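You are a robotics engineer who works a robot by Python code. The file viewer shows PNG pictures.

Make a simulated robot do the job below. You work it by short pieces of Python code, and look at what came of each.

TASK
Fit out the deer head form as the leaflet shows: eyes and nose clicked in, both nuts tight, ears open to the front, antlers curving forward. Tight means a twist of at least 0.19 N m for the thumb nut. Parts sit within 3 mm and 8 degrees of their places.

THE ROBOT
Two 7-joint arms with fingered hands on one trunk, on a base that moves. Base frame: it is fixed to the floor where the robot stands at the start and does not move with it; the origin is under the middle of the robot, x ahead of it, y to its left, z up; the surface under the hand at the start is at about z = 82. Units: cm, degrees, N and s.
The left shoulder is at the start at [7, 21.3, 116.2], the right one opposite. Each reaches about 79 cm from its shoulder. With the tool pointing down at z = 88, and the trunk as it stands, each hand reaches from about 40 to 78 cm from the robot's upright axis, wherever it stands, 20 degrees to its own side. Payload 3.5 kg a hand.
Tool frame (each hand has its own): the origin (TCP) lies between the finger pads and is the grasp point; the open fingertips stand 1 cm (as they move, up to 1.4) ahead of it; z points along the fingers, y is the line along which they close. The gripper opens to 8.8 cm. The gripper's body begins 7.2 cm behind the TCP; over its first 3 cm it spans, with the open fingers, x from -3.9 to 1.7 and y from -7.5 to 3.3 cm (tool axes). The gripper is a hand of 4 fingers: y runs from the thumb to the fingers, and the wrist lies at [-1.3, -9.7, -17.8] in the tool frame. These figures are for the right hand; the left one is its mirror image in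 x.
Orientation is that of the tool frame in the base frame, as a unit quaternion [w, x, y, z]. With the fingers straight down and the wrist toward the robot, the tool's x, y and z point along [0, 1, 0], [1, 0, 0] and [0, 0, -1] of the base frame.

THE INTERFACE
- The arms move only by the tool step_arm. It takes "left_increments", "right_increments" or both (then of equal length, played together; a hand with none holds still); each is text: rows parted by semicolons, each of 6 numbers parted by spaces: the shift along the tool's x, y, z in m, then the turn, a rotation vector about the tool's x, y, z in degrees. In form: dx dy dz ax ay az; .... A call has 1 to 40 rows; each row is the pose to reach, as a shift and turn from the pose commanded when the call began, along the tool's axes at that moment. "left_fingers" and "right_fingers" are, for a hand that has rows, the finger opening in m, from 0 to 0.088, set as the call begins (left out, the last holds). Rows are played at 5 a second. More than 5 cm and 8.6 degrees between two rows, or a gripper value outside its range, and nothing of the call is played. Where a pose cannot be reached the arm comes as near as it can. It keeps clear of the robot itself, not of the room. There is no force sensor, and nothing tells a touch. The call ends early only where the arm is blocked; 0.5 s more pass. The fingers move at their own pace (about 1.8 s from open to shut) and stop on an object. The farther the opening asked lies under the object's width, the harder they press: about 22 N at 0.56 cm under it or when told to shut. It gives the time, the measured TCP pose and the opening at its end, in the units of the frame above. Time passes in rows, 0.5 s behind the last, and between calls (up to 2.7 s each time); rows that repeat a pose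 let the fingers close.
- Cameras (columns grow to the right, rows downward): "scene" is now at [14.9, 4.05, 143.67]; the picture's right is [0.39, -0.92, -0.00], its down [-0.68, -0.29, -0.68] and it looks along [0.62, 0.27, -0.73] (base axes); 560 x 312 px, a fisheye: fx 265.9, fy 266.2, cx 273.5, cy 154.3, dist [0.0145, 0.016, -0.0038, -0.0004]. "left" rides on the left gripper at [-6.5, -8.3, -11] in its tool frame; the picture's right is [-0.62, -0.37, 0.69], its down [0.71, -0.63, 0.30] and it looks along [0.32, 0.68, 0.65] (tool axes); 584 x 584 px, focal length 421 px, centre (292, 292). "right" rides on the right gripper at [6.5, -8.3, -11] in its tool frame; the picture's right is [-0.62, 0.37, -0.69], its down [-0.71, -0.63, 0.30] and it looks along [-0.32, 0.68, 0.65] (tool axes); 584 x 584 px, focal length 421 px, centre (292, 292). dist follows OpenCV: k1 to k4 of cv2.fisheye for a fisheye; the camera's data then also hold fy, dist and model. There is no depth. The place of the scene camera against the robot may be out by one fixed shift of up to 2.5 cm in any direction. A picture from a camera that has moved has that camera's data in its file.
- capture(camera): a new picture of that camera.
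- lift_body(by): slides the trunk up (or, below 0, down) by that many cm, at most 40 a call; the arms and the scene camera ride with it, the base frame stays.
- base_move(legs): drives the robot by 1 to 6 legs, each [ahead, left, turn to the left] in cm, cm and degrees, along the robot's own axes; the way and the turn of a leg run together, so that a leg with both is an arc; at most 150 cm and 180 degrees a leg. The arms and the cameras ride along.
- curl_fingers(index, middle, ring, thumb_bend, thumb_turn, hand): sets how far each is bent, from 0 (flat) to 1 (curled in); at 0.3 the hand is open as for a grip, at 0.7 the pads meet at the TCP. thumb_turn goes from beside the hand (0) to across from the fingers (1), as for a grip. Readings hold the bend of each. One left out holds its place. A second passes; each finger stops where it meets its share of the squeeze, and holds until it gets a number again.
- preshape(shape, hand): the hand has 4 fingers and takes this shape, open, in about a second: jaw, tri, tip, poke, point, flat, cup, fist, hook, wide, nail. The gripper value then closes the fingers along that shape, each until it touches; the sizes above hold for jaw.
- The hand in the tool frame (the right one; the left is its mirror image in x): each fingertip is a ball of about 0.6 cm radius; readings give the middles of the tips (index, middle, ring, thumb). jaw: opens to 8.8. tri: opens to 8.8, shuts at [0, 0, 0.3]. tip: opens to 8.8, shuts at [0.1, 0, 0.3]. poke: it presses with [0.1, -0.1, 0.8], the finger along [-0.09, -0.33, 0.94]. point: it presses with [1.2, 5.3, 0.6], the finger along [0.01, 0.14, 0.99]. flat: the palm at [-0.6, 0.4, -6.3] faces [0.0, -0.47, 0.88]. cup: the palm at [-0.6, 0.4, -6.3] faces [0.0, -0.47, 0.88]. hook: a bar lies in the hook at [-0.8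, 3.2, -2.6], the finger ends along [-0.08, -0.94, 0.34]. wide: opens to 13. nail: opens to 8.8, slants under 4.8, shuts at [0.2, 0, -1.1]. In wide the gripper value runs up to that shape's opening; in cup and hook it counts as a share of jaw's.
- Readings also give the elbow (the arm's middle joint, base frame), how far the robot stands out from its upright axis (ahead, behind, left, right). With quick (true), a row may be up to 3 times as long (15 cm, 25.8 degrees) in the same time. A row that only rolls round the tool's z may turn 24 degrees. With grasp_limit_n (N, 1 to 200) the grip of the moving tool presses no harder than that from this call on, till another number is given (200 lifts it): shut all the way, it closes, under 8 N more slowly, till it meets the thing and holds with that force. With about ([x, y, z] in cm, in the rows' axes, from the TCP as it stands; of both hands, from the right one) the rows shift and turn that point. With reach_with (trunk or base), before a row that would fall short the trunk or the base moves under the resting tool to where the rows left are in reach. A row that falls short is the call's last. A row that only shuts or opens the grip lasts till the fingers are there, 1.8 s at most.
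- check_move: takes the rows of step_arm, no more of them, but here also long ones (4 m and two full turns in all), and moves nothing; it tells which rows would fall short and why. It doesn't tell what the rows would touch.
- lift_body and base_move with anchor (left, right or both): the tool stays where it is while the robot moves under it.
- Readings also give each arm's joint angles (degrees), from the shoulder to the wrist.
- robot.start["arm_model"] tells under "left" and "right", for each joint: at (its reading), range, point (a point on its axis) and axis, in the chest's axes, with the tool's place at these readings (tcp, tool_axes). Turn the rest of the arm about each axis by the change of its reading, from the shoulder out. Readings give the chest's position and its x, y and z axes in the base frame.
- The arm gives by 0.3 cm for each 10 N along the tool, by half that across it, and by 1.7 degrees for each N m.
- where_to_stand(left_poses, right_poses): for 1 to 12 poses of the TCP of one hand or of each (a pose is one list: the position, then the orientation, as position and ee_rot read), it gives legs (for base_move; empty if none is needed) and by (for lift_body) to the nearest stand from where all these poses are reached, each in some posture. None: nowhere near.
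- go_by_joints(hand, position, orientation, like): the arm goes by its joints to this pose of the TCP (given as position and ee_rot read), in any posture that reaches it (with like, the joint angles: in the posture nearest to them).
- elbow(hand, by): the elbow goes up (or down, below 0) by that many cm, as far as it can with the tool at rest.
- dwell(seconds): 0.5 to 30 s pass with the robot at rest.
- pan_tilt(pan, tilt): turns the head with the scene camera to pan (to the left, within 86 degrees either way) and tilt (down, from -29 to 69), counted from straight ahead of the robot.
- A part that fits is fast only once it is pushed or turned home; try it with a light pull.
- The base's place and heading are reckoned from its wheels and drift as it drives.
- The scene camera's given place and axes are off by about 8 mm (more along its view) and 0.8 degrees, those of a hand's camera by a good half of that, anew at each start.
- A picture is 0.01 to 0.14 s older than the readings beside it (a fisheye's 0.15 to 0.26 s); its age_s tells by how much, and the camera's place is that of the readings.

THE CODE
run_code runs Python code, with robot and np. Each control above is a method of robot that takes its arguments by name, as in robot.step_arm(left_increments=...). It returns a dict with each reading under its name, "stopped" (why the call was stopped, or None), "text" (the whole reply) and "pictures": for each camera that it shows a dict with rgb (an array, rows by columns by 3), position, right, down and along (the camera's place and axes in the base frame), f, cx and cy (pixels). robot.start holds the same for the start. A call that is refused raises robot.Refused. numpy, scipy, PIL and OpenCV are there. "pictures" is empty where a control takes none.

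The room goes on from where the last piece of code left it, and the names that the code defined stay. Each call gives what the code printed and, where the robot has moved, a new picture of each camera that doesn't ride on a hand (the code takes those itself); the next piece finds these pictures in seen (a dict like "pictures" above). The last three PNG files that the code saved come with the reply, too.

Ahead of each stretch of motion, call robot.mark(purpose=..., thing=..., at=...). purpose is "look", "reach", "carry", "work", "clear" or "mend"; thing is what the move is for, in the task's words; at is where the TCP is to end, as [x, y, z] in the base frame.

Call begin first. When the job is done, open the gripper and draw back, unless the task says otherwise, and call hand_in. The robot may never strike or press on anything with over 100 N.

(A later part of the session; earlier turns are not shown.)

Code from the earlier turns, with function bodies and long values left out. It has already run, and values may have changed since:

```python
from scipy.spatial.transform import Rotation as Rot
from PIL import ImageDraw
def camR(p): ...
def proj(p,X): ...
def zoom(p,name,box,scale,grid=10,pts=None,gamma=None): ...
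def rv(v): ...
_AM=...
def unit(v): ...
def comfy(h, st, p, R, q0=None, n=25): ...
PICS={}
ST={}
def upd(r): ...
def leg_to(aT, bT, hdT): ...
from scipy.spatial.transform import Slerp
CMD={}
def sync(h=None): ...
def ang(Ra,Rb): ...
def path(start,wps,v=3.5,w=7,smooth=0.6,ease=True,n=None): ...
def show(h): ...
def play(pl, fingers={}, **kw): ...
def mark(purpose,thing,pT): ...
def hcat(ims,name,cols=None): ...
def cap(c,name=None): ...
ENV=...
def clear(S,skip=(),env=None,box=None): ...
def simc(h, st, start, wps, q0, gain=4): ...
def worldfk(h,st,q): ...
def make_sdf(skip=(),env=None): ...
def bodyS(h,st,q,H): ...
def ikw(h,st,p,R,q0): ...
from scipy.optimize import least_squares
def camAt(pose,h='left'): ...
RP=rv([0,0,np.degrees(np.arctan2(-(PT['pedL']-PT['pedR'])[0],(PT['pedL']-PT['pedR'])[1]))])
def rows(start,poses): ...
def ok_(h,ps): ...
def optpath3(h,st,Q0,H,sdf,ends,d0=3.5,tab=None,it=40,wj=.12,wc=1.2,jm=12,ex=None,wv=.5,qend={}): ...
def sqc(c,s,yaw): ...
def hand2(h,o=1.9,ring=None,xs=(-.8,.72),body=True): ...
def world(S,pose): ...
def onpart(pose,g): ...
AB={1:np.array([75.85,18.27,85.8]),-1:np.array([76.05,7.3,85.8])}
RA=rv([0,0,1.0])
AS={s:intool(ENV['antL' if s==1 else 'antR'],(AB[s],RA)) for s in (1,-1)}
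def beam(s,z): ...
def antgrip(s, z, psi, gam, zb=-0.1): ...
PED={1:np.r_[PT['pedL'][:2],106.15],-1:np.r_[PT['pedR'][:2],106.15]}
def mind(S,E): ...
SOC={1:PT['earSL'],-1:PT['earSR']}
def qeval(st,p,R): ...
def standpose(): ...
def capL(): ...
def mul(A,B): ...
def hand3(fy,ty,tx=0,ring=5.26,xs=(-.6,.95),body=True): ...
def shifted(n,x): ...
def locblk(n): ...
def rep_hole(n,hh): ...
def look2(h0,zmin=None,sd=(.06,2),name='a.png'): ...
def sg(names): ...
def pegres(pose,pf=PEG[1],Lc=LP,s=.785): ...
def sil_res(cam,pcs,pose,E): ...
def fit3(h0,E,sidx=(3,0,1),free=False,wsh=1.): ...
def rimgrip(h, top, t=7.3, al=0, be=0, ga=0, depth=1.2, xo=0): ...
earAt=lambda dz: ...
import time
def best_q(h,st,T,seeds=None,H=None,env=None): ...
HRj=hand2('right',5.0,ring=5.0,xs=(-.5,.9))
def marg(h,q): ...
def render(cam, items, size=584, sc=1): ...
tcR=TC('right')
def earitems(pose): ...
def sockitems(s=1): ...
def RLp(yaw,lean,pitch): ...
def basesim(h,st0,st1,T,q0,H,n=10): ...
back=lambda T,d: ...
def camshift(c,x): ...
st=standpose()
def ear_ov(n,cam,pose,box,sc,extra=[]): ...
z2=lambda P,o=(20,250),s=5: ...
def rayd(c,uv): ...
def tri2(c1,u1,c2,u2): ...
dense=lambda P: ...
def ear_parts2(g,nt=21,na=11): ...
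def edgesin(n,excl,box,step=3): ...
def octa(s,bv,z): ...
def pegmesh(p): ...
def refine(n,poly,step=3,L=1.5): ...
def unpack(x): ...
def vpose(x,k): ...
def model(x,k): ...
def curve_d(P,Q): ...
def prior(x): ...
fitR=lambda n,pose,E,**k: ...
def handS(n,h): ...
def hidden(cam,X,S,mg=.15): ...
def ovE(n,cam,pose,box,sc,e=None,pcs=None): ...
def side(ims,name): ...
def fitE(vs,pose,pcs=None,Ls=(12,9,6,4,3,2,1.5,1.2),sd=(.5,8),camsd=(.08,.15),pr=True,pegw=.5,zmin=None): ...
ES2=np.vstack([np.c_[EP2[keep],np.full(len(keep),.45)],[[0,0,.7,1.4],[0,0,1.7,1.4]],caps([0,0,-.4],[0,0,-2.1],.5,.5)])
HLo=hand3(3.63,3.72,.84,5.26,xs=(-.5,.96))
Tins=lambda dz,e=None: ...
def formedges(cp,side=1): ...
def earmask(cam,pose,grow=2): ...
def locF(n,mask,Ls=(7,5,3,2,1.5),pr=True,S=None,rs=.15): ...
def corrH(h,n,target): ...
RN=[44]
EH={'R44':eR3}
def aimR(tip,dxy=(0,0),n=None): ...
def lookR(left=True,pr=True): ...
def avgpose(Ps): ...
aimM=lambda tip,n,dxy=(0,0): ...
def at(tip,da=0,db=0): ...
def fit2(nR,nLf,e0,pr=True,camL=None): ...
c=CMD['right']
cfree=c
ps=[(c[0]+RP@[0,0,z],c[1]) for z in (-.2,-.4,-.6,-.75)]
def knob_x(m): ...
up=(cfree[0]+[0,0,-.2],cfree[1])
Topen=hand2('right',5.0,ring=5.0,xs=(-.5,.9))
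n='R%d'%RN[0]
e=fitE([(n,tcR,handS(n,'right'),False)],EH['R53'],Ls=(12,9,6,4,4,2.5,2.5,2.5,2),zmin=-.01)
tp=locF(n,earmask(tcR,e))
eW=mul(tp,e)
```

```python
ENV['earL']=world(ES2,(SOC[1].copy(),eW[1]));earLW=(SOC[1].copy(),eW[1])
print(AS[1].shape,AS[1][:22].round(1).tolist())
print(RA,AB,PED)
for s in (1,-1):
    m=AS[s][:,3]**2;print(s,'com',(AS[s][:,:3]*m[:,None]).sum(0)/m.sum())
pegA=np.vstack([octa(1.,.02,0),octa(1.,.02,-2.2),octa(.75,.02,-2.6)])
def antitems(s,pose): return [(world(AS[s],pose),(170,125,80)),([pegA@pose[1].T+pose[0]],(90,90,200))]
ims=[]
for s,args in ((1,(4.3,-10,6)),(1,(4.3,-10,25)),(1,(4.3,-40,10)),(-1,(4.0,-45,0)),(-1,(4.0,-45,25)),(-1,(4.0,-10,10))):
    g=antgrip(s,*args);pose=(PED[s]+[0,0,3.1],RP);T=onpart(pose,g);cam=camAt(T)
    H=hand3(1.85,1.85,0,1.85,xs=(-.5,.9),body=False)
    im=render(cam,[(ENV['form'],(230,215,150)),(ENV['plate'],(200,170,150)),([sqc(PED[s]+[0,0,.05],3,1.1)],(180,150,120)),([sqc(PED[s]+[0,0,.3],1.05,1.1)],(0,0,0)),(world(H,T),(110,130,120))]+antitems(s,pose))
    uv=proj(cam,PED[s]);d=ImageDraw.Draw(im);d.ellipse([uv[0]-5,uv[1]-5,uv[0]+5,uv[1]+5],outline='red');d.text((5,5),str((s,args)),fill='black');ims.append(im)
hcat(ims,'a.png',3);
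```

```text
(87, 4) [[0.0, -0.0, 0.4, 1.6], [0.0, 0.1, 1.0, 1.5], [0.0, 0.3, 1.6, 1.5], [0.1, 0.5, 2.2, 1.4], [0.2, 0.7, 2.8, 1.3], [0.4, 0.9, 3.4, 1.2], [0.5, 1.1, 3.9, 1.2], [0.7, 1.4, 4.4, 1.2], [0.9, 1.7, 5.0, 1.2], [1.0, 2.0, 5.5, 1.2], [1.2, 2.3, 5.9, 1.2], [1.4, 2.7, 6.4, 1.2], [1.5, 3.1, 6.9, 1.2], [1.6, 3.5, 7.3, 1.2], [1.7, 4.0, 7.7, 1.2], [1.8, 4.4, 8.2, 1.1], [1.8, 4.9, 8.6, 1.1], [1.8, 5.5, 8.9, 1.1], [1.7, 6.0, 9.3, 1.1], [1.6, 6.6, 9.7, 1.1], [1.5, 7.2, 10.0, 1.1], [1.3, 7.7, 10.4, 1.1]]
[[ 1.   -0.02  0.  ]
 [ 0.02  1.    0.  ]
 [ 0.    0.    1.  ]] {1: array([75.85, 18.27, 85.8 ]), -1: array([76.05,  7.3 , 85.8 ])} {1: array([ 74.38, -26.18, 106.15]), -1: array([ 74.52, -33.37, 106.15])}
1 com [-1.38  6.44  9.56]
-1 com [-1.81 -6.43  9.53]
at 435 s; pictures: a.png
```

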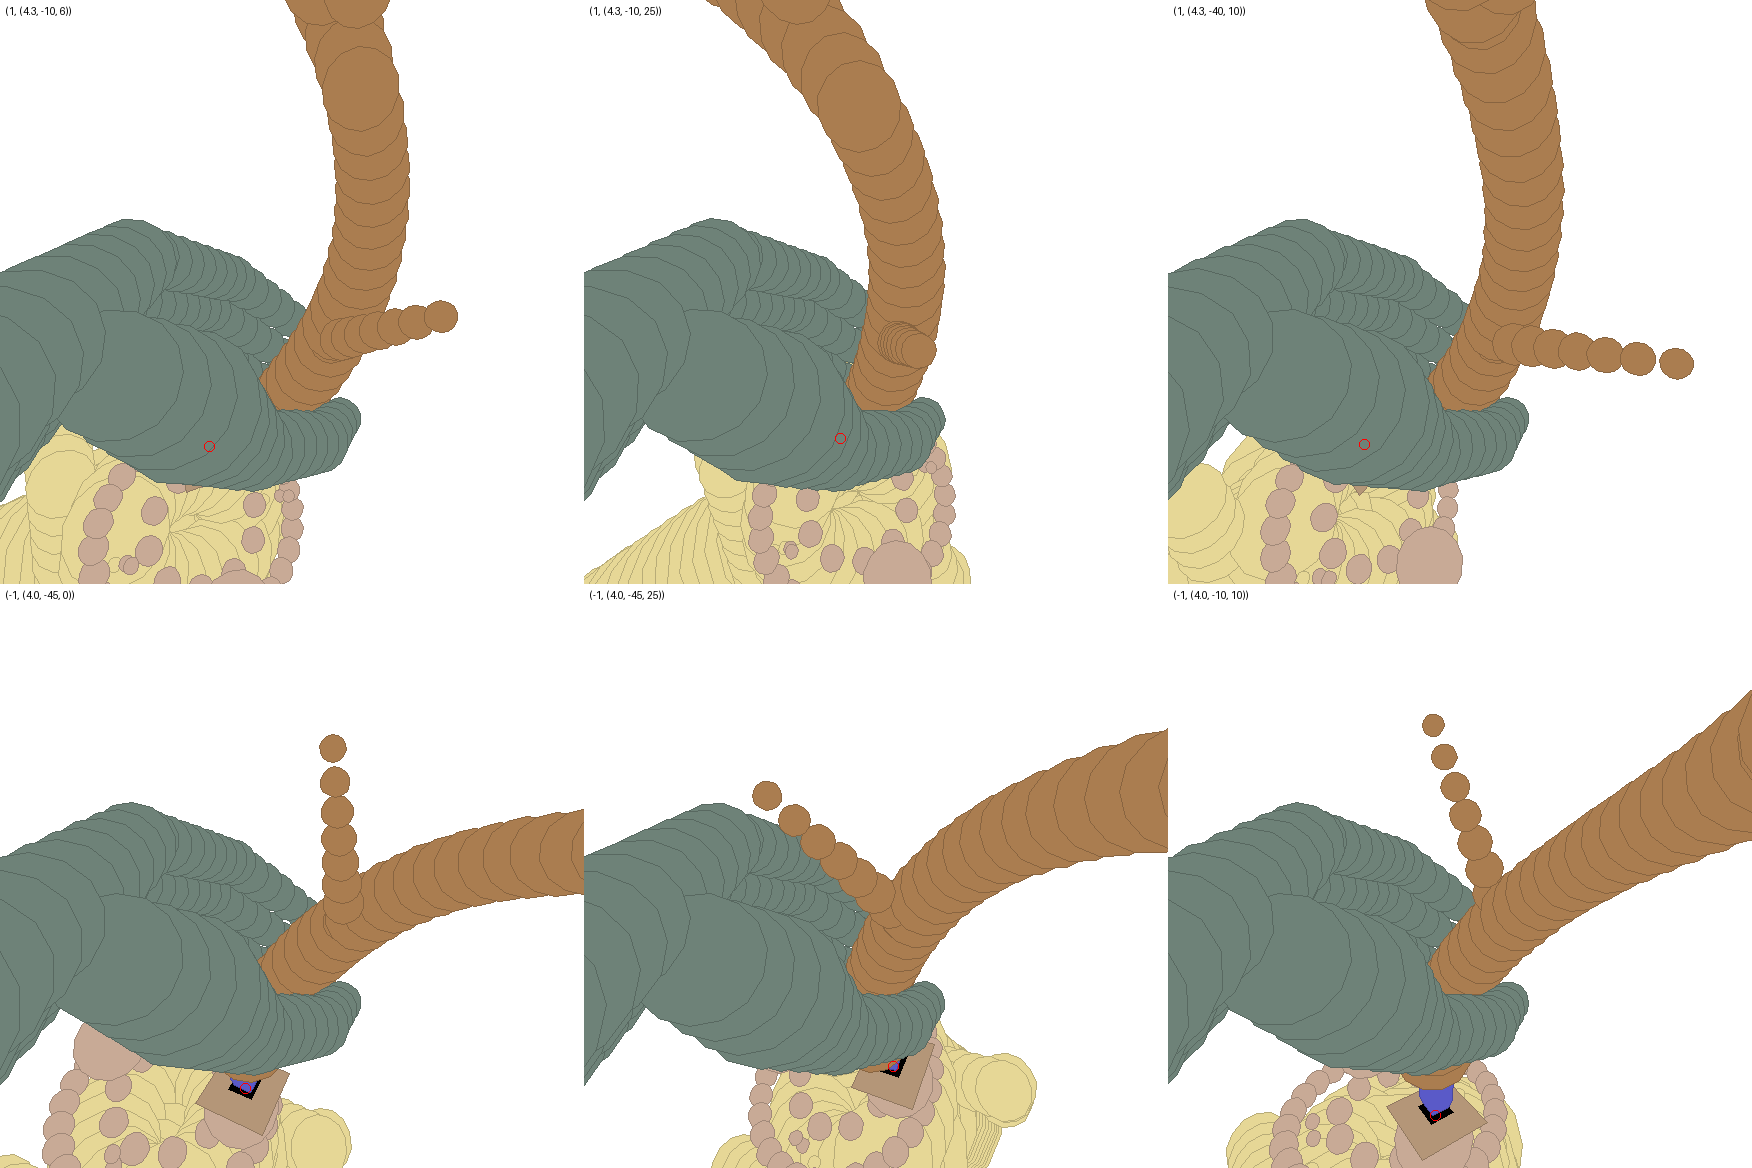

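```python
stA=(1.5,-30.4,-25.,122.)
base_env={k:v for k,v in ENV.items() if k not in('antR','antL')}
hold=lambda s:world(AS[s],(AB[s],RA));onform=lambda s:world(AS[s],(PED[s],RP))
Hc=hand3(1.85,1.85,0,1.85,xs=(-.5,.9));Ho=hand3(3.2,3.2,0,3.2,xs=(-.5,.9))
comA={s:np.array([-1.6,6.4*s,9.5]) for s in (1,-1)}
def evalgrip(s,first,args):
    g=antgrip(s,*args);out={}
    e1=dict(base_env);e2=dict(base_env)
    if first: e1['other']=hold(-s);e2['other']=hold(-s)
    else: e1['other']=onform(-s);e2['other']=onform(-s)
    T1=onpart((AB[s],RA),g);T2=onpart((PED[s],RP),g)
    for nm,T,e,own in (('pick',T1,e1,hold(s)),('place',T2,e2,onform(s))):
        r=qeval(stA,*T)
        if not r: return None
        S=bodyS('left',stA,r[1],Ho)[0];cl=clear(S,env=e);cl.pop('antblk') if nm=='pick' else [cl.pop('top'),cl.pop('plate')]
        for dd in (3,6): 
            c2=clear(world(Ho,back(T,dd)),env=e)
            for k in cl: cl[k]=min(cl[k],c2[k])
        k=min(cl,key=cl.get);out[nm]=(round(r[0]),k,round(cl[k],1))
    up=AS[s][AS[s][:,2]>args[0]+3.2];out['own']=round(min(mind(world(Ho,back(g,dd)),up) for dd in (0,2,4,6)),1)
    W=world(Ho,g);out['low']=round((W[:,2]-W[:,3]).min(),1)
    tq=g[1].T@np.cross(comA[s]-g[0],[0,0,-1]);out['tq']=tq.round(1).tolist()
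    out['see']=not hidden(camAt(g),np.array([[0,0,-2.6]]),world(Hc[:-12],g),0).any();return out
t0=time.time()
for s in (-1,1):
  for first in (True,False):
    print('antler',s,'first' if first else 'second')
    for psi in (-70,-50,-30,-10,10):
      for gam in (0,15):
        o=evalgrip(s,first,(4.2,psi,gam))
        if o and o['pick'][2]>0.5 and o['place'][2]>0.5: print('  ',psi,gam,o)
print(time.time()-t0)
```

```text
antler -1 first
   -70 15 {'pick': (26, 'other', np.float64(1.8)), 'place': (40, 'form', np.float64(5.3)), 'own': np.float64(1.6), 'low': np.float64(1.8), 'tq': [-2.8, 3.6, 2.3], 'see': False}
   -50 0 {'pick': (48, 'other', np.float64(4.6)), 'place': (45, 'form', np.float64(5.7)), 'own': np.float64(2.9), 'low': np.float64(2.3), 'tq': [-2.2, 2.2, 4.2], 'see': True}
   -50 15 {'pick': (62, 'other', np.float64(5.2)), 'place': (39, 'earR', np.float64(5.8)), 'own': np.float64(1.8), 'low': np.float64(2.5), 'tq': [-3.2, 2.1, 3.5], 'see': True}
   -30 0 {'pick': (53, 'earblk', np.float64(4.9)), 'place': (17, 'earR', np.float64(4.7)), 'own': np.float64(-0.6), 'low': np.float64(2.9), 'tq': [-2.2, 0.5, 4.8], 'see': True}
   -30 15 {'pick': (69, 'table', np.float64(6.6)), 'place': (18, 'earR', np.float64(4.5)), 'own': np.float64(-1.2), 'low': np.float64(2.8), 'tq': [-3.4, 0.3, 4.0], 'see': True}
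   -10 0 {'pick': (44, 'earblk', np.float64(4.9)), 'place': (4, 'earR', np.float64(3.6)), 'own': np.float64(1.9), 'low': np.float64(1.6), 'tq': [-2.2, -1.2, 4.6], 'see': True}
   -10 15 {'pick': (47, 'table', np.float64(6.2)), 'place': (3, 'earR', np.float64(3.5)), 'own': np.float64(-0.4), 'low': np.float64(2.4), 'tq': [-3.4, -1.3, 3.9], 'see': True}
   10 0 {'pick': (33, 'table', np.float64(1.8)), 'place': (6, 'earR', np.float64(3.0)), 'own': np.float64(1.9), 'low': np.float64(-0.9), 'tq': [-2.2, -2.6, 4.1], 'see': True}
   10 15 {'pick': (35, 'table', np.float64(5.6)), 'place': (5, 'earR', np.float64(2.9)), 'own': np.float64(1.6), 'low': np.float64(2.1), 'tq': [-3.2, -2.7, 3.4], 'see': True}
antler -1 second
   -50 0 {'pick': (48, 'table', np.float64(6.1)), 'place': (45, 'other', np.float64(1.7)), 'own': np.float64(2.9), 'low': np.float64(2.3), 'tq': [-2.2, 2.2, 4.2], 'see': True}
   -50 15 {'pick': (62, 'table', np.float64(6.3)), 'place': (39, 'other', np.float64(1.8)), 'own': np.float64(1.8), 'low': np.float64(2.5), 'tq': [-3.2, 2.1, 3.5], 'see': True}
   -30 0 {'pick': (53, 'earblk', np.float64(4.9)), 'place': (17, 'other', np.float64(2.8)), 'own': np.float64(-0.6), 'low': np.float64(2.9), 'tq': [-2.2, 0.5, 4.8], 'see': True}
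   -30 15 {'pick': (69, 'table', np.float64(6.6)), 'place': (18, 'other', np.float64(3.4)), 'own': np.float64(-1.2), 'low': np.float64(2.8), 'tq': [-3.4, 0.3, 4.0], 'see': True}
   -10 0 {'pick': (44, 'earblk', np.float64(4.9)), 'place': (4, 'other', np.float64(3.5)), 'own': np.float64(1.9), 'low': np.float64(1.6), 'tq': [-2.2, -1.2, 4.6], 'see': True}
   -10 15 {'pick': (47, 'table', np.float64(6.2)), 'place': (3, 'earR', np.float64(3.5)), 'own': np.float64(-0.4), 'low': np.float64(2.4), 'tq': [-3.4, -1.3, 3.9], 'see': True}
   10 0 {'pick': (33, 'table', np.float64(1.8)), 'place': (6, 'earR', np.float64(3.0)), 'own': np.float64(1.9), 'low': np.float64(-0.9), 'tq': [-2.2, -2.6, 4.1], 'see': True}
   10 15 {'pick': (35, 'table', np.float64(5.6)), 'place': (5, 'earR', np.float64(2.9)), 'own': np.float64(1.6), 'low': np.float64(2.1), 'tq': [-3.2, -2.7, 3.4], 'see': True}
antler 1 first
   -10 15 {'pick': (39, 'table', np.float64(4.3)), 'place': (34, 'earL', np.float64(2.9)), 'own': np.float64(0.3), 'low': np.float64(0.5), 'tq': [3.4, -3.0, -3.3], 'see': False}
   10 0 {'pick': (48, 'other', np.float64(2.3)), 'place': (19, 'earL', np.float64(3.3)), 'own': np.float64(2.4), 'low': np.float64(0.7), 'tq': [2.4, -1.4, -4.7], 'see': False}
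   10 15 {'pick': (44, 'table', np.float64(4.6)), 'place': (25, 'earL', np.float64(3.6)), 'own': np.float64(1.7), 'low': np.float64(0.8), 'tq': [3.6, -1.6, -3.9], 'see': False}
antler 1 second
   -10 15 {'pick': (39, 'table', np.float64(4.3)), 'place': (34, 'earL', np.float64(2.9)), 'own': np.float64(0.3), 'low': np.float64(0.5), 'tq': [3.4, -3.0, -3.3], 'see': False}
   10 15 {'pick': (44, 'table', np.float64(4.6)), 'place': (25, 'other', np.float64(0.7)), 'own': np.float64(1.7), 'low': np.float64(0.8), 'tq': [3.6, -1.6, -3.9], 'see': False}
6.126943111419678
at 435 s; pictures: none, as the robot has not moved
```

```python
def antgripR(s,z,psi,gam,zb=-.1):
    c,d=beam(s,z);x=d;zz=rv([0,0,psi])@[1,0,0];zz=unit(zz-x*(zz@x));R=np.c_[x,np.cross(zz,x),zz]@rv([0,-gam,0]);return c-R@[-.6,0,zb],R
mir=lambda S:S*[-1,1,1,1]
HcR,HoR=mir(Hc),mir(Ho)
g=antgripR(1,4.2,48,5);print(g,antgrip(-1,4.2,-48,5))
up_=AS[1][AS[1][:,2]>7.4];print('own',min(mind(world(HoR,back(g,dd)),up_) for dd in (0,2,4,6)))
T1=onpart((AB[1],RA),g);T2=onpart((PED[1]+[0,0,2],RP),g)
e1=dict(base_env,other=hold(-1))
t0=time.time()
for s_ in ((2,-30,30,122),(2,-30,30,110),(5,-20,30,122),(5,-20,30,112),(5,-10,30,122),(5,-10,20,112),(8,-12,35,122),(8,-20,40,122),(8,-5,20,122),(10,-15,30,122),(10,-15,30,112)):
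    o=[]
    for T_ in (T1,T2):
        r=best_q('right',s_,T_,seeds=([110,20,30,80,0,20,40],[80,20,70,80,20,40,40],[60,40,60,100,-30,40,-30]))
        if r:
            cl=clear(bodyS('right',s_,r[0][1],HoR)[0],env=e1);[cl.pop(k) for k in('antblk','top','plate')];k=min(cl,key=cl.get);o.append((round(r[0][0]),r[0][1].round().astype(int).tolist(),k,round(float(cl[k]),1)))
        else: o.append(None)
    print(s_,*o)
```

```text
(array([0.86, 1.62, 4.63]), array([[ 0.32,  0.74,  0.6 ],
       [ 0.49, -0.66,  0.56],
       [ 0.81,  0.12, -0.57]])) (array([ 0.61, -1.69,  4.63]), array([[-0.3 ,  0.74,  0.61],
       [ 0.5 ,  0.66, -0.55],
       [-0.81,  0.14, -0.57]]))
own 2.5809756858398214
(2, -30, 30, 122) None (37, [130, 35, 36, 98, 47, 39, 52], 'earL', 6.9)
(2, -30, 30, 110) None (27, [143, 33, 38, 93, 54, 24, 47], 'earL', 6.9)
(5, -20, 30, 122) None (31, [118, 70, 65, 113, 53, 51, 24], 'earL', 6.9)
(5, -20, 30, 112) None (18, [152, 57, 38, 110, 58, 33, 36], 'earL', 6.9)
(5, -10, 30, 122) None (29, [103, 92, 84, 115, 42, 43, -1], 'earL', 6.9)
(5, -10, 20, 112) None (29, [129, 67, 69, 104, 55, 32, 12], 'earL', 6.9)
(8, -12, 35, 122) (27, [65, 4, 91, 38, 1, 62, -15], 'other', 1.5) (19, [109, 100, 82, 125, 51, 47, 5], 'earL', 6.9)
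(8, -20, 40, 122) None (15, [154, 13, -33, 129, 0, 44, 66], 'earL', 6.9)
(8, -5, 20, 122) (16, [65, -7, 86, 33, 0, 55, -18], 'other', 3.1) (29, [104, 85, 81, 115, 37, 39, -4], 'earL', 6.9)
(10, -15, 30, 122) None (17, [108, 85, 83, 127, 61, 52, 22], 'earL', 6.9)
(10, -15, 30, 112) (19, [73, -4, 99, 40, 8, 69, -22], 'other', 0.8) (9, [156, 75, 50, 123, 75, 36, 33], 'earL', 6.9)
at 435 s; pictures: none, as the robot has not moved
```

```python
print(ENV['top'].round(1))
def evalgrip2(s,first,args):
    o=evalgrip(s,first,args)
    if not o: return o
    g=antgrip(s,*args);T2=onpart((PED[s],RP),g);tops=ENV['top'][np.linalg.norm(ENV['top'][:,:2]-PED[s][:2],axis=1)>1]
    o['nuts']=round(float(min(mind(world(Ho,back(T2,d)),tops) for d in (0,2,4,6))),1);T1=onpart((AB[s],RA),g);o['blk']=round(float(clear(world(Ho,T1),env={'x':ENV['top']})['antblk']),1);return o
fmt=lambda o:str(o).replace('np.float64','')
for z in (4.2,4.7):
  for psi in (0,8,16):
    for gam in (4,12): print(z,psi,gam,fmt(evalgrip2(1,True,(z,psi,gam))))
for psi in (-52,-47,-42):
    for gam in (-5,3,10): print(psi,gam,fmt(evalgrip2(-1,False,(4.2,psi,gam))))
```

```text
[[ 78.5 -29.7 104.1   0.3]
 [ 78.5 -29.7 104.6   0.3]
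 [ 78.5 -29.7 105.    0.3]
 [ 70.5 -29.8 104.9   1.4]
 [ 74.4 -26.2 104.9   1.8]
 [ 74.5 -33.4 104.9   1.8]]
4.2 0 4 {'pick': (49, 'table', (4.4)), 'place': (25, 'earL', (3.0)), 'own': (2.3), 'low': (0.6), 'tq': [2.7, -2.2, -4.2], 'see': False, 'nuts': 6.0, 'blk': 0.7}
4.2 0 12 {'pick': (46, 'table', (4.4)), 'place': (30, 'earL', (3.2)), 'own': (2.1), 'low': (0.6), 'tq': [3.3, -2.3, -3.8], 'see': False, 'nuts': 6.4, 'blk': 0.8}
4.2 8 4 {'pick': (49, 'other', (3.5)), 'place': (22, 'earL', (3.4)), 'own': (2.4), 'low': (0.7), 'tq': [2.7, -1.6, -4.5], 'see': False, 'nuts': 5.8, 'blk': 0.8}
4.2 8 12 {'pick': (46, 'table', (4.5)), 'place': (25, 'earL', (3.6)), 'own': (1.9), 'low': (0.7), 'tq': [3.3, -1.7, -4.1], 'see': False, 'nuts': 6.2, 'blk': 0.9}
4.2 16 4 {'pick': (44, 'other', (1.2)), 'place': (17, 'earL', (3.7)), 'own': (2.4), 'low': (0.8), 'tq': [2.7, -1.0, -4.6], 'see': False, 'nuts': 5.6, 'blk': 0.9}
4.2 16 12 {'pick': (41, 'other', (2.7)), 'place': (19, 'earL', (3.9)), 'own': (1.9), 'low': (0.9), 'tq': [3.4, -1.0, -4.2], 'see': False, 'nuts': 6.0, 'blk': 1.0}
4.7 0 4 {'pick': (48, 'table', (4.8)), 'place': (27, 'earL', (3.1)), 'own': (1.8), 'low': (1.0), 'tq': [2.8, -2.3, -3.9], 'see': False, 'nuts': 6.5, 'blk': 1.1}
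4.7 0 12 {'pick': (44, 'table', (4.8)), 'place': (31, 'earL', (3.3)), 'own': (1.6), 'low': (1.0), 'tq': [3.4, -2.4, -3.4], 'see': False, 'nuts': 6.7, 'blk': 1.2}
4.7 8 4 {'pick': (48, 'other', (4.5)), 'place': (24, 'earL', (3.4)), 'own': (2.0), 'low': (1.1), 'tq': [2.8, -1.8, -4.1], 'see': False, 'nuts': 6.3, 'blk': 1.2}
4.7 8 12 {'pick': (45, 'table', (4.9)), 'place': (27, 'earL', (3.5)), 'own': (1.4), 'low': (1.1), 'tq': [3.4, -1.8, -3.7], 'see': False, 'nuts': 6.5, 'blk': 1.3}
4.7 16 4 {'pick': (44, 'other', (2.4)), 'place': (19, 'earL', (3.8)), 'own': (1.9), 'low': (1.2), 'tq': [2.8, -1.2, -4.3], 'see': False, 'nuts': 6.1, 'blk': 1.3}
4.7 16 12 {'pick': (41, 'other', (3.9)), 'place': (21, 'earL', (3.8)), 'own': (1.2), 'low': (1.3), 'tq': [3.4, -1.2, -3.9], 'see': False, 'nuts': 6.4, 'blk': 1.4}
-52 -5 {'pick': (40, 'table', (6.0)), 'place': (47, 'other', (1.1)), 'own': (2.9), 'low': (2.2), 'tq': [-1.8, 2.4, 4.3], 'see': True, 'nuts': 3.9, 'blk': 2.4}
-52 3 {'pick': (51, 'table', (6.1)), 'place': (46, 'other', (1.5)), 'own': (2.7), 'low': (2.3), 'tq': [-2.4, 2.4, 4.0], 'see': False, 'nuts': 3.9, 'blk': 2.5}
-52 10 {'pick': (57, 'table', (6.2)), 'place': (43, 'other', (1.5)), 'own': (2.1), 'low': (2.4), 'tq': [-2.8, 2.3, 3.7], 'see': False, 'nuts': 3.9, 'blk': 2.5}
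-47 -5 {'pick': (41, 'earblk', (5.7)), 'place': (46, 'other', (1.6)), 'own': (2.4), 'low': (2.4), 'tq': [-1.8, 2.0, 4.5], 'see': True, 'nuts': 3.9, 'blk': 2.6}
-47 3 {'pick': (52, 'table', (6.2)), 'place': (38, 'other', (2.2)), 'own': (1.9), 'low': (2.4), 'tq': [-2.4, 1.9, 4.2], 'see': True, 'nuts': 4.0, 'blk': 2.6}
-47 10 {'pick': (62, 'table', (6.3)), 'place': (36, 'other', (2.3)), 'own': (2.2), 'low': (2.5), 'tq': [-2.9, 1.9, 3.9], 'see': True, 'nuts': 4.1, 'blk': 2.7}
-42 -5 {'pick': (41, 'earblk', (5.2)), 'place': (32, 'other', (2.1)), 'own': (1.1), 'low': (2.5), 'tq': [-1.8, 1.6, 4.7], 'see': True, 'nuts': 4.1, 'blk': 2.7}
-42 3 {'pick': (52, 'table', (6.4)), 'place': (31, 'other', (2.6)), 'own': (0.5), 'low': (2.6), 'tq': [-2.4, 1.5, 4.4], 'see': True, 'nuts': 4.1, 'blk': 2.7}
-42 10 {'pick': (62, 'table', (6.5)), 'place': (31, 'other', (2.8)), 'own': (1.2), 'low': (2.7), 'tq': [-2.9, 1.4, 4.1], 'see': True, 'nuts': 4.2, 'blk': 2.8}
at 435 s; pictures: none, as the robot has not moved
```

```python
GA={1:antgrip(1,4.4,5,7),-1:antgrip(-1,4.2,-47,5)}
qR=np.array(ST['right_joint angles']);qL=np.array(ST['left_joint angles'])
envO=dict(base_env)
for s in (1,-1):
    for dz in (0,4): envO['a%d%d'%(s,dz)]=world(AS[s],(PED[s]+[0,0,dz],RP))
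    T_=onpart((PED[s]+[0,0,2],RP),GA[s]);r=qeval(stA,*T_);envO['arm%d'%s]=bodyS('left',stA,r[1],Ho)[0]
sdfO=make_sdf(env=envO);HRs=handS('R54','right');mid_=(PED[1]+PED[-1])/2+[0,0,1]
def costO(q):
    S,p,R=bodyS('right',stA,q,HRj);cam=camAt((p,R),'right');v=mid_-cam['position'];D=np.linalg.norm(v);az=np.degrees(np.arctan2(v[1],v[0]));el=np.degrees(np.arcsin(-v[2]/D))
    d=camR(cam).T@v/D;want=unit(np.array([-.28,-.15,1]));rng=_AM['right']['rng']
    return np.r_[(D-31)/2,(az-42)/6,(el-14)/3,(d-want)/.08,np.maximum(6-sdfO(S),0),np.maximum(25-np.minimum(q-rng[:,0],rng[:,1]-q),0)*.3,(q-qR)/40]
for sd in ([100,40,20,100,0,20,-40],[110,20,10,90,20,0,-100],[80,40,60,100,20,40,0]):
    s_=least_squares(costO,np.array(sd,float),x_scale=10,max_nfev=40);q=s_.x;S,p,R=bodyS('right',stA,q,HRj);cam=camAt((p,R),'right')
    print(round(s_.cost,1),q.round(),'tcp',p.round(1),'cam',cam['position'].round(1),proj(cam,[PED[1],PED[-1]]).round(),hidden(cam,np.array([PED[1],PED[-1]]),world(HRs,(p,R))),'clr',sdfO(S).min().round(1),R.round(1).tolist())
```

```text
3.6 [ 86.   7.  84.  49.  10. -26. -65.] tcp [ 65.  -44.9 107. ] cam [ 51.4 -49.7 114.4] [[136. 208.]
 [210. 248.]] [False False] clr 5.8 [[-0.5, 0.8, 0.2], [0.7, 0.2, 0.7], [0.5, 0.5, -0.7]]
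3.6 [ 86.   7.  84.  49.  10. -26. -65.] tcp [ 65.  -44.9 107. ] cam [ 51.4 -49.7 114.4] [[136. 208.]
 [210. 248.]] [False False] clr 5.8 [[-0.5, 0.8, 0.2], [0.7, 0.2, 0.7], [0.5, 0.5, -0.7]]
3.6 [ 86.   7.  84.  49.  10. -26. -65.] tcp [ 65.  -44.9 107. ] cam [ 51.4 -49.7 114.4] [[136. 208.]
 [210. 248.]] [False False] clr 5.8 [[-0.5, 0.8, 0.2], [0.7, 0.2, 0.7], [0.5, 0.5, -0.7]]
at 435 s; pictures: none, as the robot has not moved
```

```python
Tobs=(p+[-2,-1.5,.5],R);print(ang(CMD['right'][1],Tobs[1]),proj(camAt(Tobs,'right'),[PED[1],PED[-1]]))
for sd in ([110,40,20,100,0,20,-60],[100,60,60,100,0,0,-90],[86,7,84,49,10,-26,-65]):
    r=comfy('right',st,*Tobs,q0=sd,n=10);print('now',(round(r[0]),r[1].round()) if r else None)
qo=comfy('right',st,*Tobs,q0=[110,40,20,100,0,20,-60],n=10)[1]
for q,e,c in basesim('right',st,stA,Tobs,qo,HRj,6): print('R',q.round(),round(e,2),round(c,1))
for q,e,c in basesim('left',st,stA,CMD['left'],qL,HLo,6): print('L',q.round(),round(e,2),round(c,1))
T1=onpart((AB[1],RA),GA[1]);print(T1[0],ang(CMD['left'][1],T1[1]),qeval(stA,*back(T1,10)))
```

```text
152.70837810684216 [[140.86 207.91]
 [209.41 244.41]]
now (15, array([155.,  50., -55., 107., -69.,   1., -38.]))
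now (32, array([ 89., 112.,  79., 112.,   7., -13., -66.]))
now (32, array([ 78., 111.,  85., 112.,   1., -13., -64.]))
R [146.  47. -33. 105. -59.   2. -37.] 0.0 10.9
R [135.  42. -14.  99. -53.   2. -33.] 0.0 10.9
R [125.  32.   0.  91. -50.   2. -28.] 0.0 10.9
R [117.  22.  10.  81. -47.  -0. -23.] 0.0 10.9
R [110.  11.  18.  68. -45.  -5. -18.] 0.0 10.9
R [103.  -0.  25.  51. -43. -13. -13.] 0.01 10.9
L [138.  41.  -7. 113. -42.  -2.  53.] 0.0 13.9
L [151.  49. -25. 119. -43.  -4.  48.] 0.0 13.9
L [161.  48. -49. 123. -54.  -5.  45.] 0.0 13.9
L [164.  48. -71. 123. -68.  -8.  44.] 0.0 13.9
L [167.  50. -91. 122. -81. -10.  43.] 0.0 13.9
L [ 169.   47. -108.  122.  -83.  -12.   47.] 3.35 13.4
[76.82 19.92 90.65] 51.653162645405246 (np.float64(46.342655198259976), array([123.66,  52.79, -37.  ,  83.41,  -7.21,  28.92, 101.96]), array([21.68, 45.85,  7.27]))
at 435 s; pictures: none, as the robot has not moved
```

```python
print(T1[1].round(2))
for P in ((52,14,103),(54,14,100),(50,18,104),(55,13,104)):
  for f in (.4,.7,1):
    Rm=Slerp([0,1],Rot.from_matrix([CMD['left'][1],T1[1]]))(f).as_matrix();Tw=(np.array(P,float),Rm)
    o=simc('left',st,CMD['left'],[Tw],qL);q1=o[-1][0];b=basesim('left',st,stA,Tw,q1,Ho,8)
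    print(P,f,q1.round(),round(o[-1][1],2),'->',b[-1][0].round(),'e %.2f'%max(x[1] for x in b),'m',round(min(marg('left',x[0]) for x in b)),'clr',round(b[0][2],1))
```

```text
[[-0.37 -0.09  0.92]
 [-0.45  0.89 -0.09]
 [-0.81 -0.45 -0.37]]
(52, 14, 103) 0.4 [118.  20.  10.  89. -25.  11.  71.] 0.0 -> [158.  57. -92. 108. -75.  15.  56.] e 0.01 m 9 clr 8.1
(52, 14, 103) 0.7 [124.  11.  12.  98.  -5.  25.  85.] 0.0 -> [155.  48. -85. 122. -62.  31.  58.] e 0.01 m 13 clr 8.3
(52, 14, 103) 1 [125.   0.  18.  99.  23.  28. 106.] 0.0 -> [157.  39. -71. 131. -29.  47.  77.] e 0.00 m 13 clr 8.6
(54, 14, 100) 0.4 [111.  18.  13.  81. -25.  10.  72.] 0.0 -> [154.  62. -84. 103. -71.  17.  58.] e 0.01 m 13 clr 7.6
(54, 14, 100) 0.7 [117.  10.  14.  90.  -4.  24.  84.] 0.0 -> [152.  52. -77. 117. -57.  34.  60.] e 0.00 m 18 clr 7.8
(54, 14, 100) 1 [118.   0.  20.  91.  24.  28. 104.] 0.0 -> [151.  43. -63. 126. -23.  49.  83.] e 0.01 m 18 clr 7.9
(50, 18, 104) 0.4 [120.  25.   7.  87. -28.   5.  69.] 0.0 -> [ 161.   60. -101.  100.  -81.   11.   60.] e 0.01 m 3 clr 7.4
(50, 18, 104) 0.7 [126.  16.   8.  97. -10.  21.  80.] 0.0 -> [157.  50. -94. 116. -68.  25.  59.] e 0.01 m 12 clr 7.9
(50, 18, 104) 1 [128.   5.  12. 100.  15.  27. 100.] 0.0 -> [157.  41. -83. 127. -43.  41.  70.] e 0.01 m 12 clr 8.6
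(55, 13, 104) 0.4 [117.  16.  13.  84. -22.   9.  75.] 0.0 -> [158.  54. -86. 108. -69.  15.  60.] e 0.00 m 12 clr 6.6
(55, 13, 104) 0.7 [123.   8.  15.  92.  -1.  21.  89.] 0.0 -> [157.  44. -79. 121. -51.  31.  65.] e 0.01 m 11 clr 7.2
(55, 13, 104) 1 [124.  -2.  21.  92.  25.  22. 106.] 0.0 -> [160.  37. -63. 128. -13.  44.  87.] e 0.00 m 10 clr 7.4
at 435 s; pictures: none, as the robot has not moved
```

```python
Tw=(np.array([55.5,14.5,100.]),Slerp([0,1],Rot.from_matrix([CMD['left'][1],T1[1]]))(.75).as_matrix())
o=simc('left',st,CMD['left'],[Tw],qL);b=basesim('left',st,stA,Tw,o[-1][0],Ho,8);print(o[-1][0].round(),b[-1][0].round(),min(marg('left',x[0]) for x in b),b[0][2])
cr=CMD['right'];B5=back(cr,5.5);q5=ikw('right',st,*B5,qR)
qo=comfy('right',st,*Tobs,q0=[100,60,60,100,0,0,-90],n=10)[1]
outs=[]
for qe in (ikw('right',st,*Tobs,[125,70,20,108,-40,-10,-60]),qo):
    n_=11;Q0=np.array([q5+(qe-q5)*f for f in np.linspace(0,1,n_)])
    for k,f in enumerate(np.linspace(0,1,n_)):
        p,R=worldfk('right',st,Q0[k]);pp=np.array([np.interp(f,[0,.35,.7,1],[w[j] for w in (B5[0],[64,-22,112.],[61,-36,112.],Tobs[0])]) for j in range(3)]);Q0[k]=ikw('right',st,pp,R,Q0[k])
    Q=optpath3('right',st,Q0,HRj,make_sdf(),{0:(*B5,10,10),n_-1:(*Tobs,10,10)},d0=5,qend={0:q5},it=35);outs.append(Q)
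    for q in Q: S,p,R=bodyS('right',st,q,HRj);cl=clear(S);k=min(cl,key=cl.get);print(p.round(1),R[:,2].round(1),k,round(cl[k],1),q.round())
    wR=[B5]+[worldfk('right',st,q) for q in Q[1:-1]]+[Tobs];pr=path(cr,wR,v=3.5,w=7.5);print(len(pr),robot.check_move(right_increments=rows(cr,pr))['text'][:300])
```

```text
[116.   8.  16.  86.   1.  23.  88.] [152.  51. -73. 116. -49.  36.  66.] 17.824985822032772 6.648431700447162
[ 73.2 -15.7 105.3] [ 0.9 -0.4 -0.2] earL 3.9 [ 120.   -6.   15.   71.   36.   -6. -122.]
[ 72.2 -18.1 107. ] [ 0.8 -0.4 -0.4] earL 4.4 [ 126.    5.   22.   78.   37.   -5. -117.]
[ 71.3 -20.7 108.5] [ 0.7 -0.4 -0.5] top 4.6 [ 131.   17.   29.   84.   37.   -4. -112.]
[ 70.4 -23.5 109.7] [ 0.6 -0.3 -0.7] top 4.7 [ 134.   30.   34.   90.   38.   -4. -108.]
[ 69.6 -26.4 110.4] [ 0.5 -0.2 -0.8] top 4.6 [ 137.   43.   38.   95.   39.   -3. -104.]
[ 68.7 -29.5 110.8] [ 0.4 -0.1 -0.9] top 4.7 [ 138.   56.   42.   99.   40.   -3. -100.]
[ 67.8 -32.7 110.6] [ 0.4  0.  -0.9] top 4.6 [139.  69.  45. 102.  40.  -3. -96.]
[ 66.8 -36.  110.1] [ 0.3  0.2 -0.9] top 4.9 [140.  83.  49. 105.  41.  -4. -92.]
[ 65.7 -39.4 109.4] [ 0.2  0.4 -0.9] top 6.0 [140.  96.  52. 108.  41.  -5. -88.]
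[ 64.4 -42.9 108.5] [ 0.2  0.5 -0.8] earR 8.5 [140. 109.  54. 109.  41.  -6. -84.]
[ 63.  -46.4 107.5] [ 0.2  0.7 -0.7] earR 10.9 [140. 122.  57. 110.  41.  -8. -79.]
24 every row is in reach
right fingertips at the last pose, as now bent (base frame): [[78.9, -18.2, 109.8], [80.0, -18.8, 109.1], [81.0, -19.7, 108.7], [72.3, -23.7, 105.0]]
[ 73.2 -15.7 105.3] [ 0.9 -0.4 -0.2] earL 3.9 [ 120.   -6.   15.   71.   36.   -6. -122.]
[ 72.2 -18.1 107. ] [ 0.8 -0.4 -0.4] earL 4.4 [ 126.    5.   22.   78.   37.   -5. -117.]
[ 71.3 -20.7 108.5] [ 0.7 -0.4 -0.5] top 4.6 [ 131.   17.   29.   84.   37.   -5. -112.]
[ 70.4 -23.5 109.7] [ 0.6 -0.3 -0.7] top 4.7 [ 134.   30.   34.   90.   38.   -4. -108.]
[ 69.6 -26.4 110.4] [ 0.5 -0.2 -0.8] top 4.6 [ 136.   43.   38.   95.   39.   -3. -104.]
[ 68.7 -29.5 110.7] [ 0.4 -0.1 -0.9] top 4.7 [ 138.   56.   42.   99.   40.   -3. -100.]
[ 67.8 -32.7 110.6] [ 0.4  0.  -0.9] top 4.6 [139.  69.  46. 102.  40.  -3. -96.]
[ 66.9 -36.  110.1] [ 0.3  0.2 -0.9] top 4.9 [139.  83.  49. 105.  41.  -4. -92.]
[ 65.7 -39.4 109.4] [ 0.2  0.4 -0.9] top 6.0 [140.  96.  52. 108.  41.  -5. -88.]
[ 64.5 -42.9 108.5] [ 0.2  0.5 -0.8] earR 8.5 [140. 109.  54. 109.  41.  -6. -84.]
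[ 63.  -46.4 107.5] [ 0.2  0.7 -0.7] earR 10.9 [140. 121.  57. 111.  41.  -8. -79.]
24 every row is in reach
right fingertips at the last pose, as now bent (base frame): [[78.9, -18.2, 109.8], [80.0, -18.8, 109.1], [81.0, -19.7, 108.7], [72.3, -23.7, 105.0]]
at 435 s; pictures: scene
```

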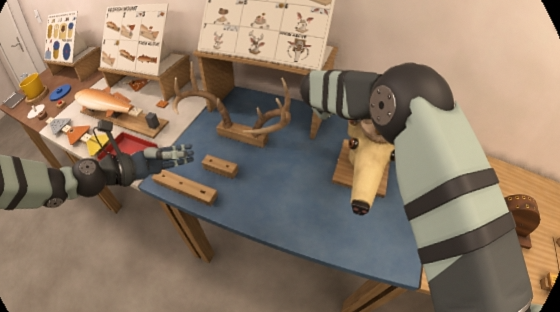

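```python
for q,e,c in basesim('right',st,stA,Tobs,Q[-1],HRj,6): print('R',q.round(),round(e,2),round(c,1))
S=bodyS('right',st,Q[-1],HRj)[0];print('low',(S[:,2]-S[:,3]).min(),'elbow',S[-6])
pl=path(CMD['left'],[Tw],n=14);pl=[CMD['left']]*(len(pr)-len(pl))+pl
ok_('left',pl)
mark('clear','ear',Tobs[0])
r=play({'left':pl,'right':pr});RN[0]+=1;n='R%d'%RN[0];cap('right',n);nL=capL();print(n,nL,ST['right_elbow'])
side([zoom(PICS[nL],None,(0,0,584,584),1.6,0,gamma=.9),zoom(PICS[n],None,(0,0,584,584),1.6,0,gamma=.9)],'a.png')
```

```text
R [150. 104.  31. 108.  23.  -8. -72.] 0.0 10.9
R [134.  67.  17. 103. -18.  -7. -51.] 0.0 10.9
R [119.  51.  28.  94. -24.  -7. -44.] 0.0 10.9
R [111.  36.  36.  84. -26.  -9. -39.] 0.0 10.9
R [105.  22.  42.  72. -25. -13. -35.] 0.0 10.9
R [ 99.   7.  47.  57. -24. -21. -32.] 0.0 10.9
low 104.21550304649364 elbow [ 25.43 -71.29 110.83   4.9 ]
left at [55.4  14.78 99.86] err [-0.1   0.28 -0.14] rot err [-0.08 -0.15 -0.03] open 5.92 q [115.4, 7.9, 15.3, 86.8, -0.2, 24.1, 87.3]
right at [ 63.03 -46.26 107.56] err [0.05 0.12 0.08] rot err [0.06 0.17 0.36] open 8.7 q [147.0, 124.0, 55.6, 109.9, 46.5, -7.2, -81.9]
R55 L145 [49.16, -56.77, 109.54]
at 441 s; pictures: scene, a.png
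```

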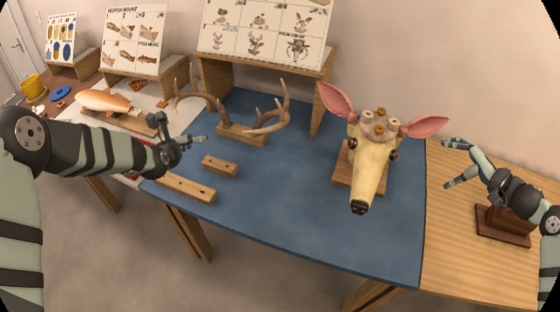

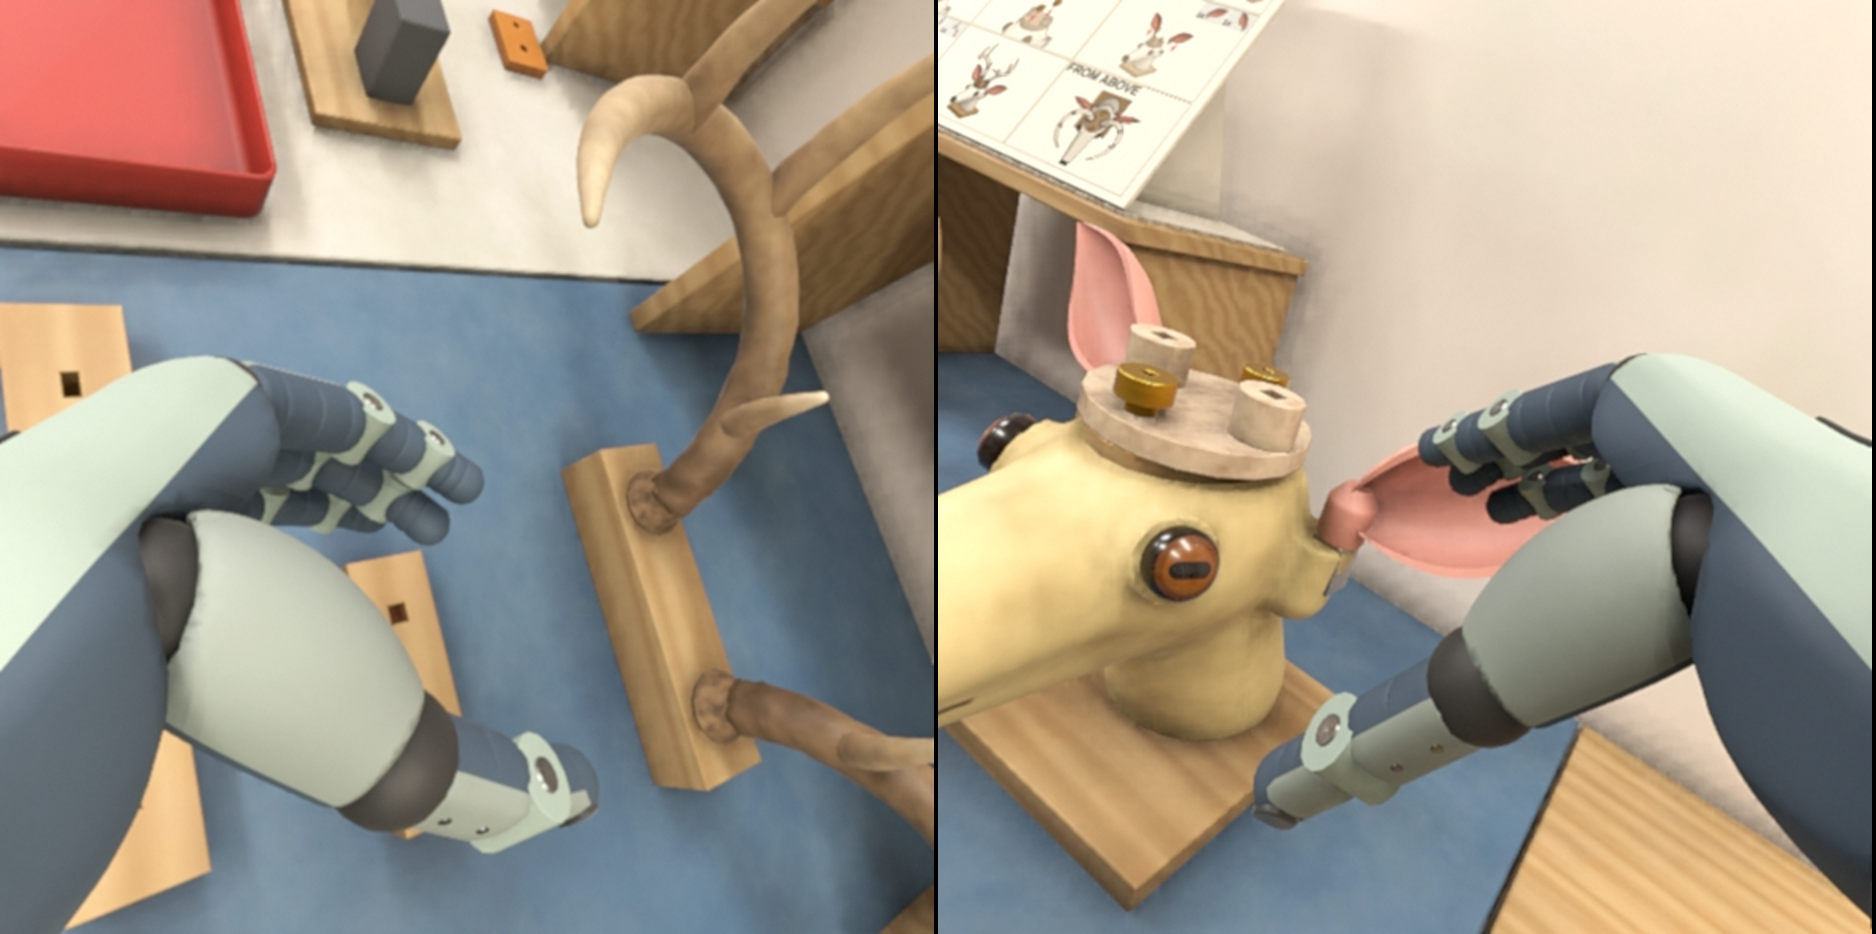

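```python
nR0,nL0=n,nL
tR0=locF(nR0,np.zeros((584,584),bool))
mark('reach','antler',Tw[0])
leg=leg_to(*stA[:3]);print(leg)
r=robot.base_move(legs=[leg],anchor='both');upd(r);print(r['stopped'])
upd(robot.pan_tilt(pan=38,tilt=46))
sync();show('left');show('right');print(standpose())
RN[0]+=1;nR='R%d'%RN[0];cap('right',nR);nL=capL();print(nR,nL)
side([zoom(PICS[nL],None,(0,0,584,584),1.6,0,gamma=.9),zoom(PICS[nR],None,(0,0,584,584),1.6,0,gamma=.9)],'a.png')
```

```text
R55 [21 36 36 26 40 28] med [0.04, 0.69, 0.2, 0.25, 0.24, 0.37] shift [ 0.22 -0.1   0.07 -0.06  0.03  0.08] sd [0.06 0.04 0.03]
[-0.4450496343668734, -0.6234776560487442, -54.13681607844392]
None
left at [55.12 14.93 99.95] err [0. 0. 0.] rot err [0. 0. 0.] open 5.92 q [119.9, 17.3, 9.5, 95.5, -2.0, 28.7, 85.3]
right at [ 63.06 -45.85 107.59] err [0. 0. 0.] rot err [0. 0. 0.] open 8.7 q [158.5, 112.2, 32.3, 108.5, 34.2, -6.1, -77.3]
(1.8772513317571704, -29.855796632140592, 22.414811917353887, 122.4)
R56 L146
at 444 s; pictures: scene, a.png
```

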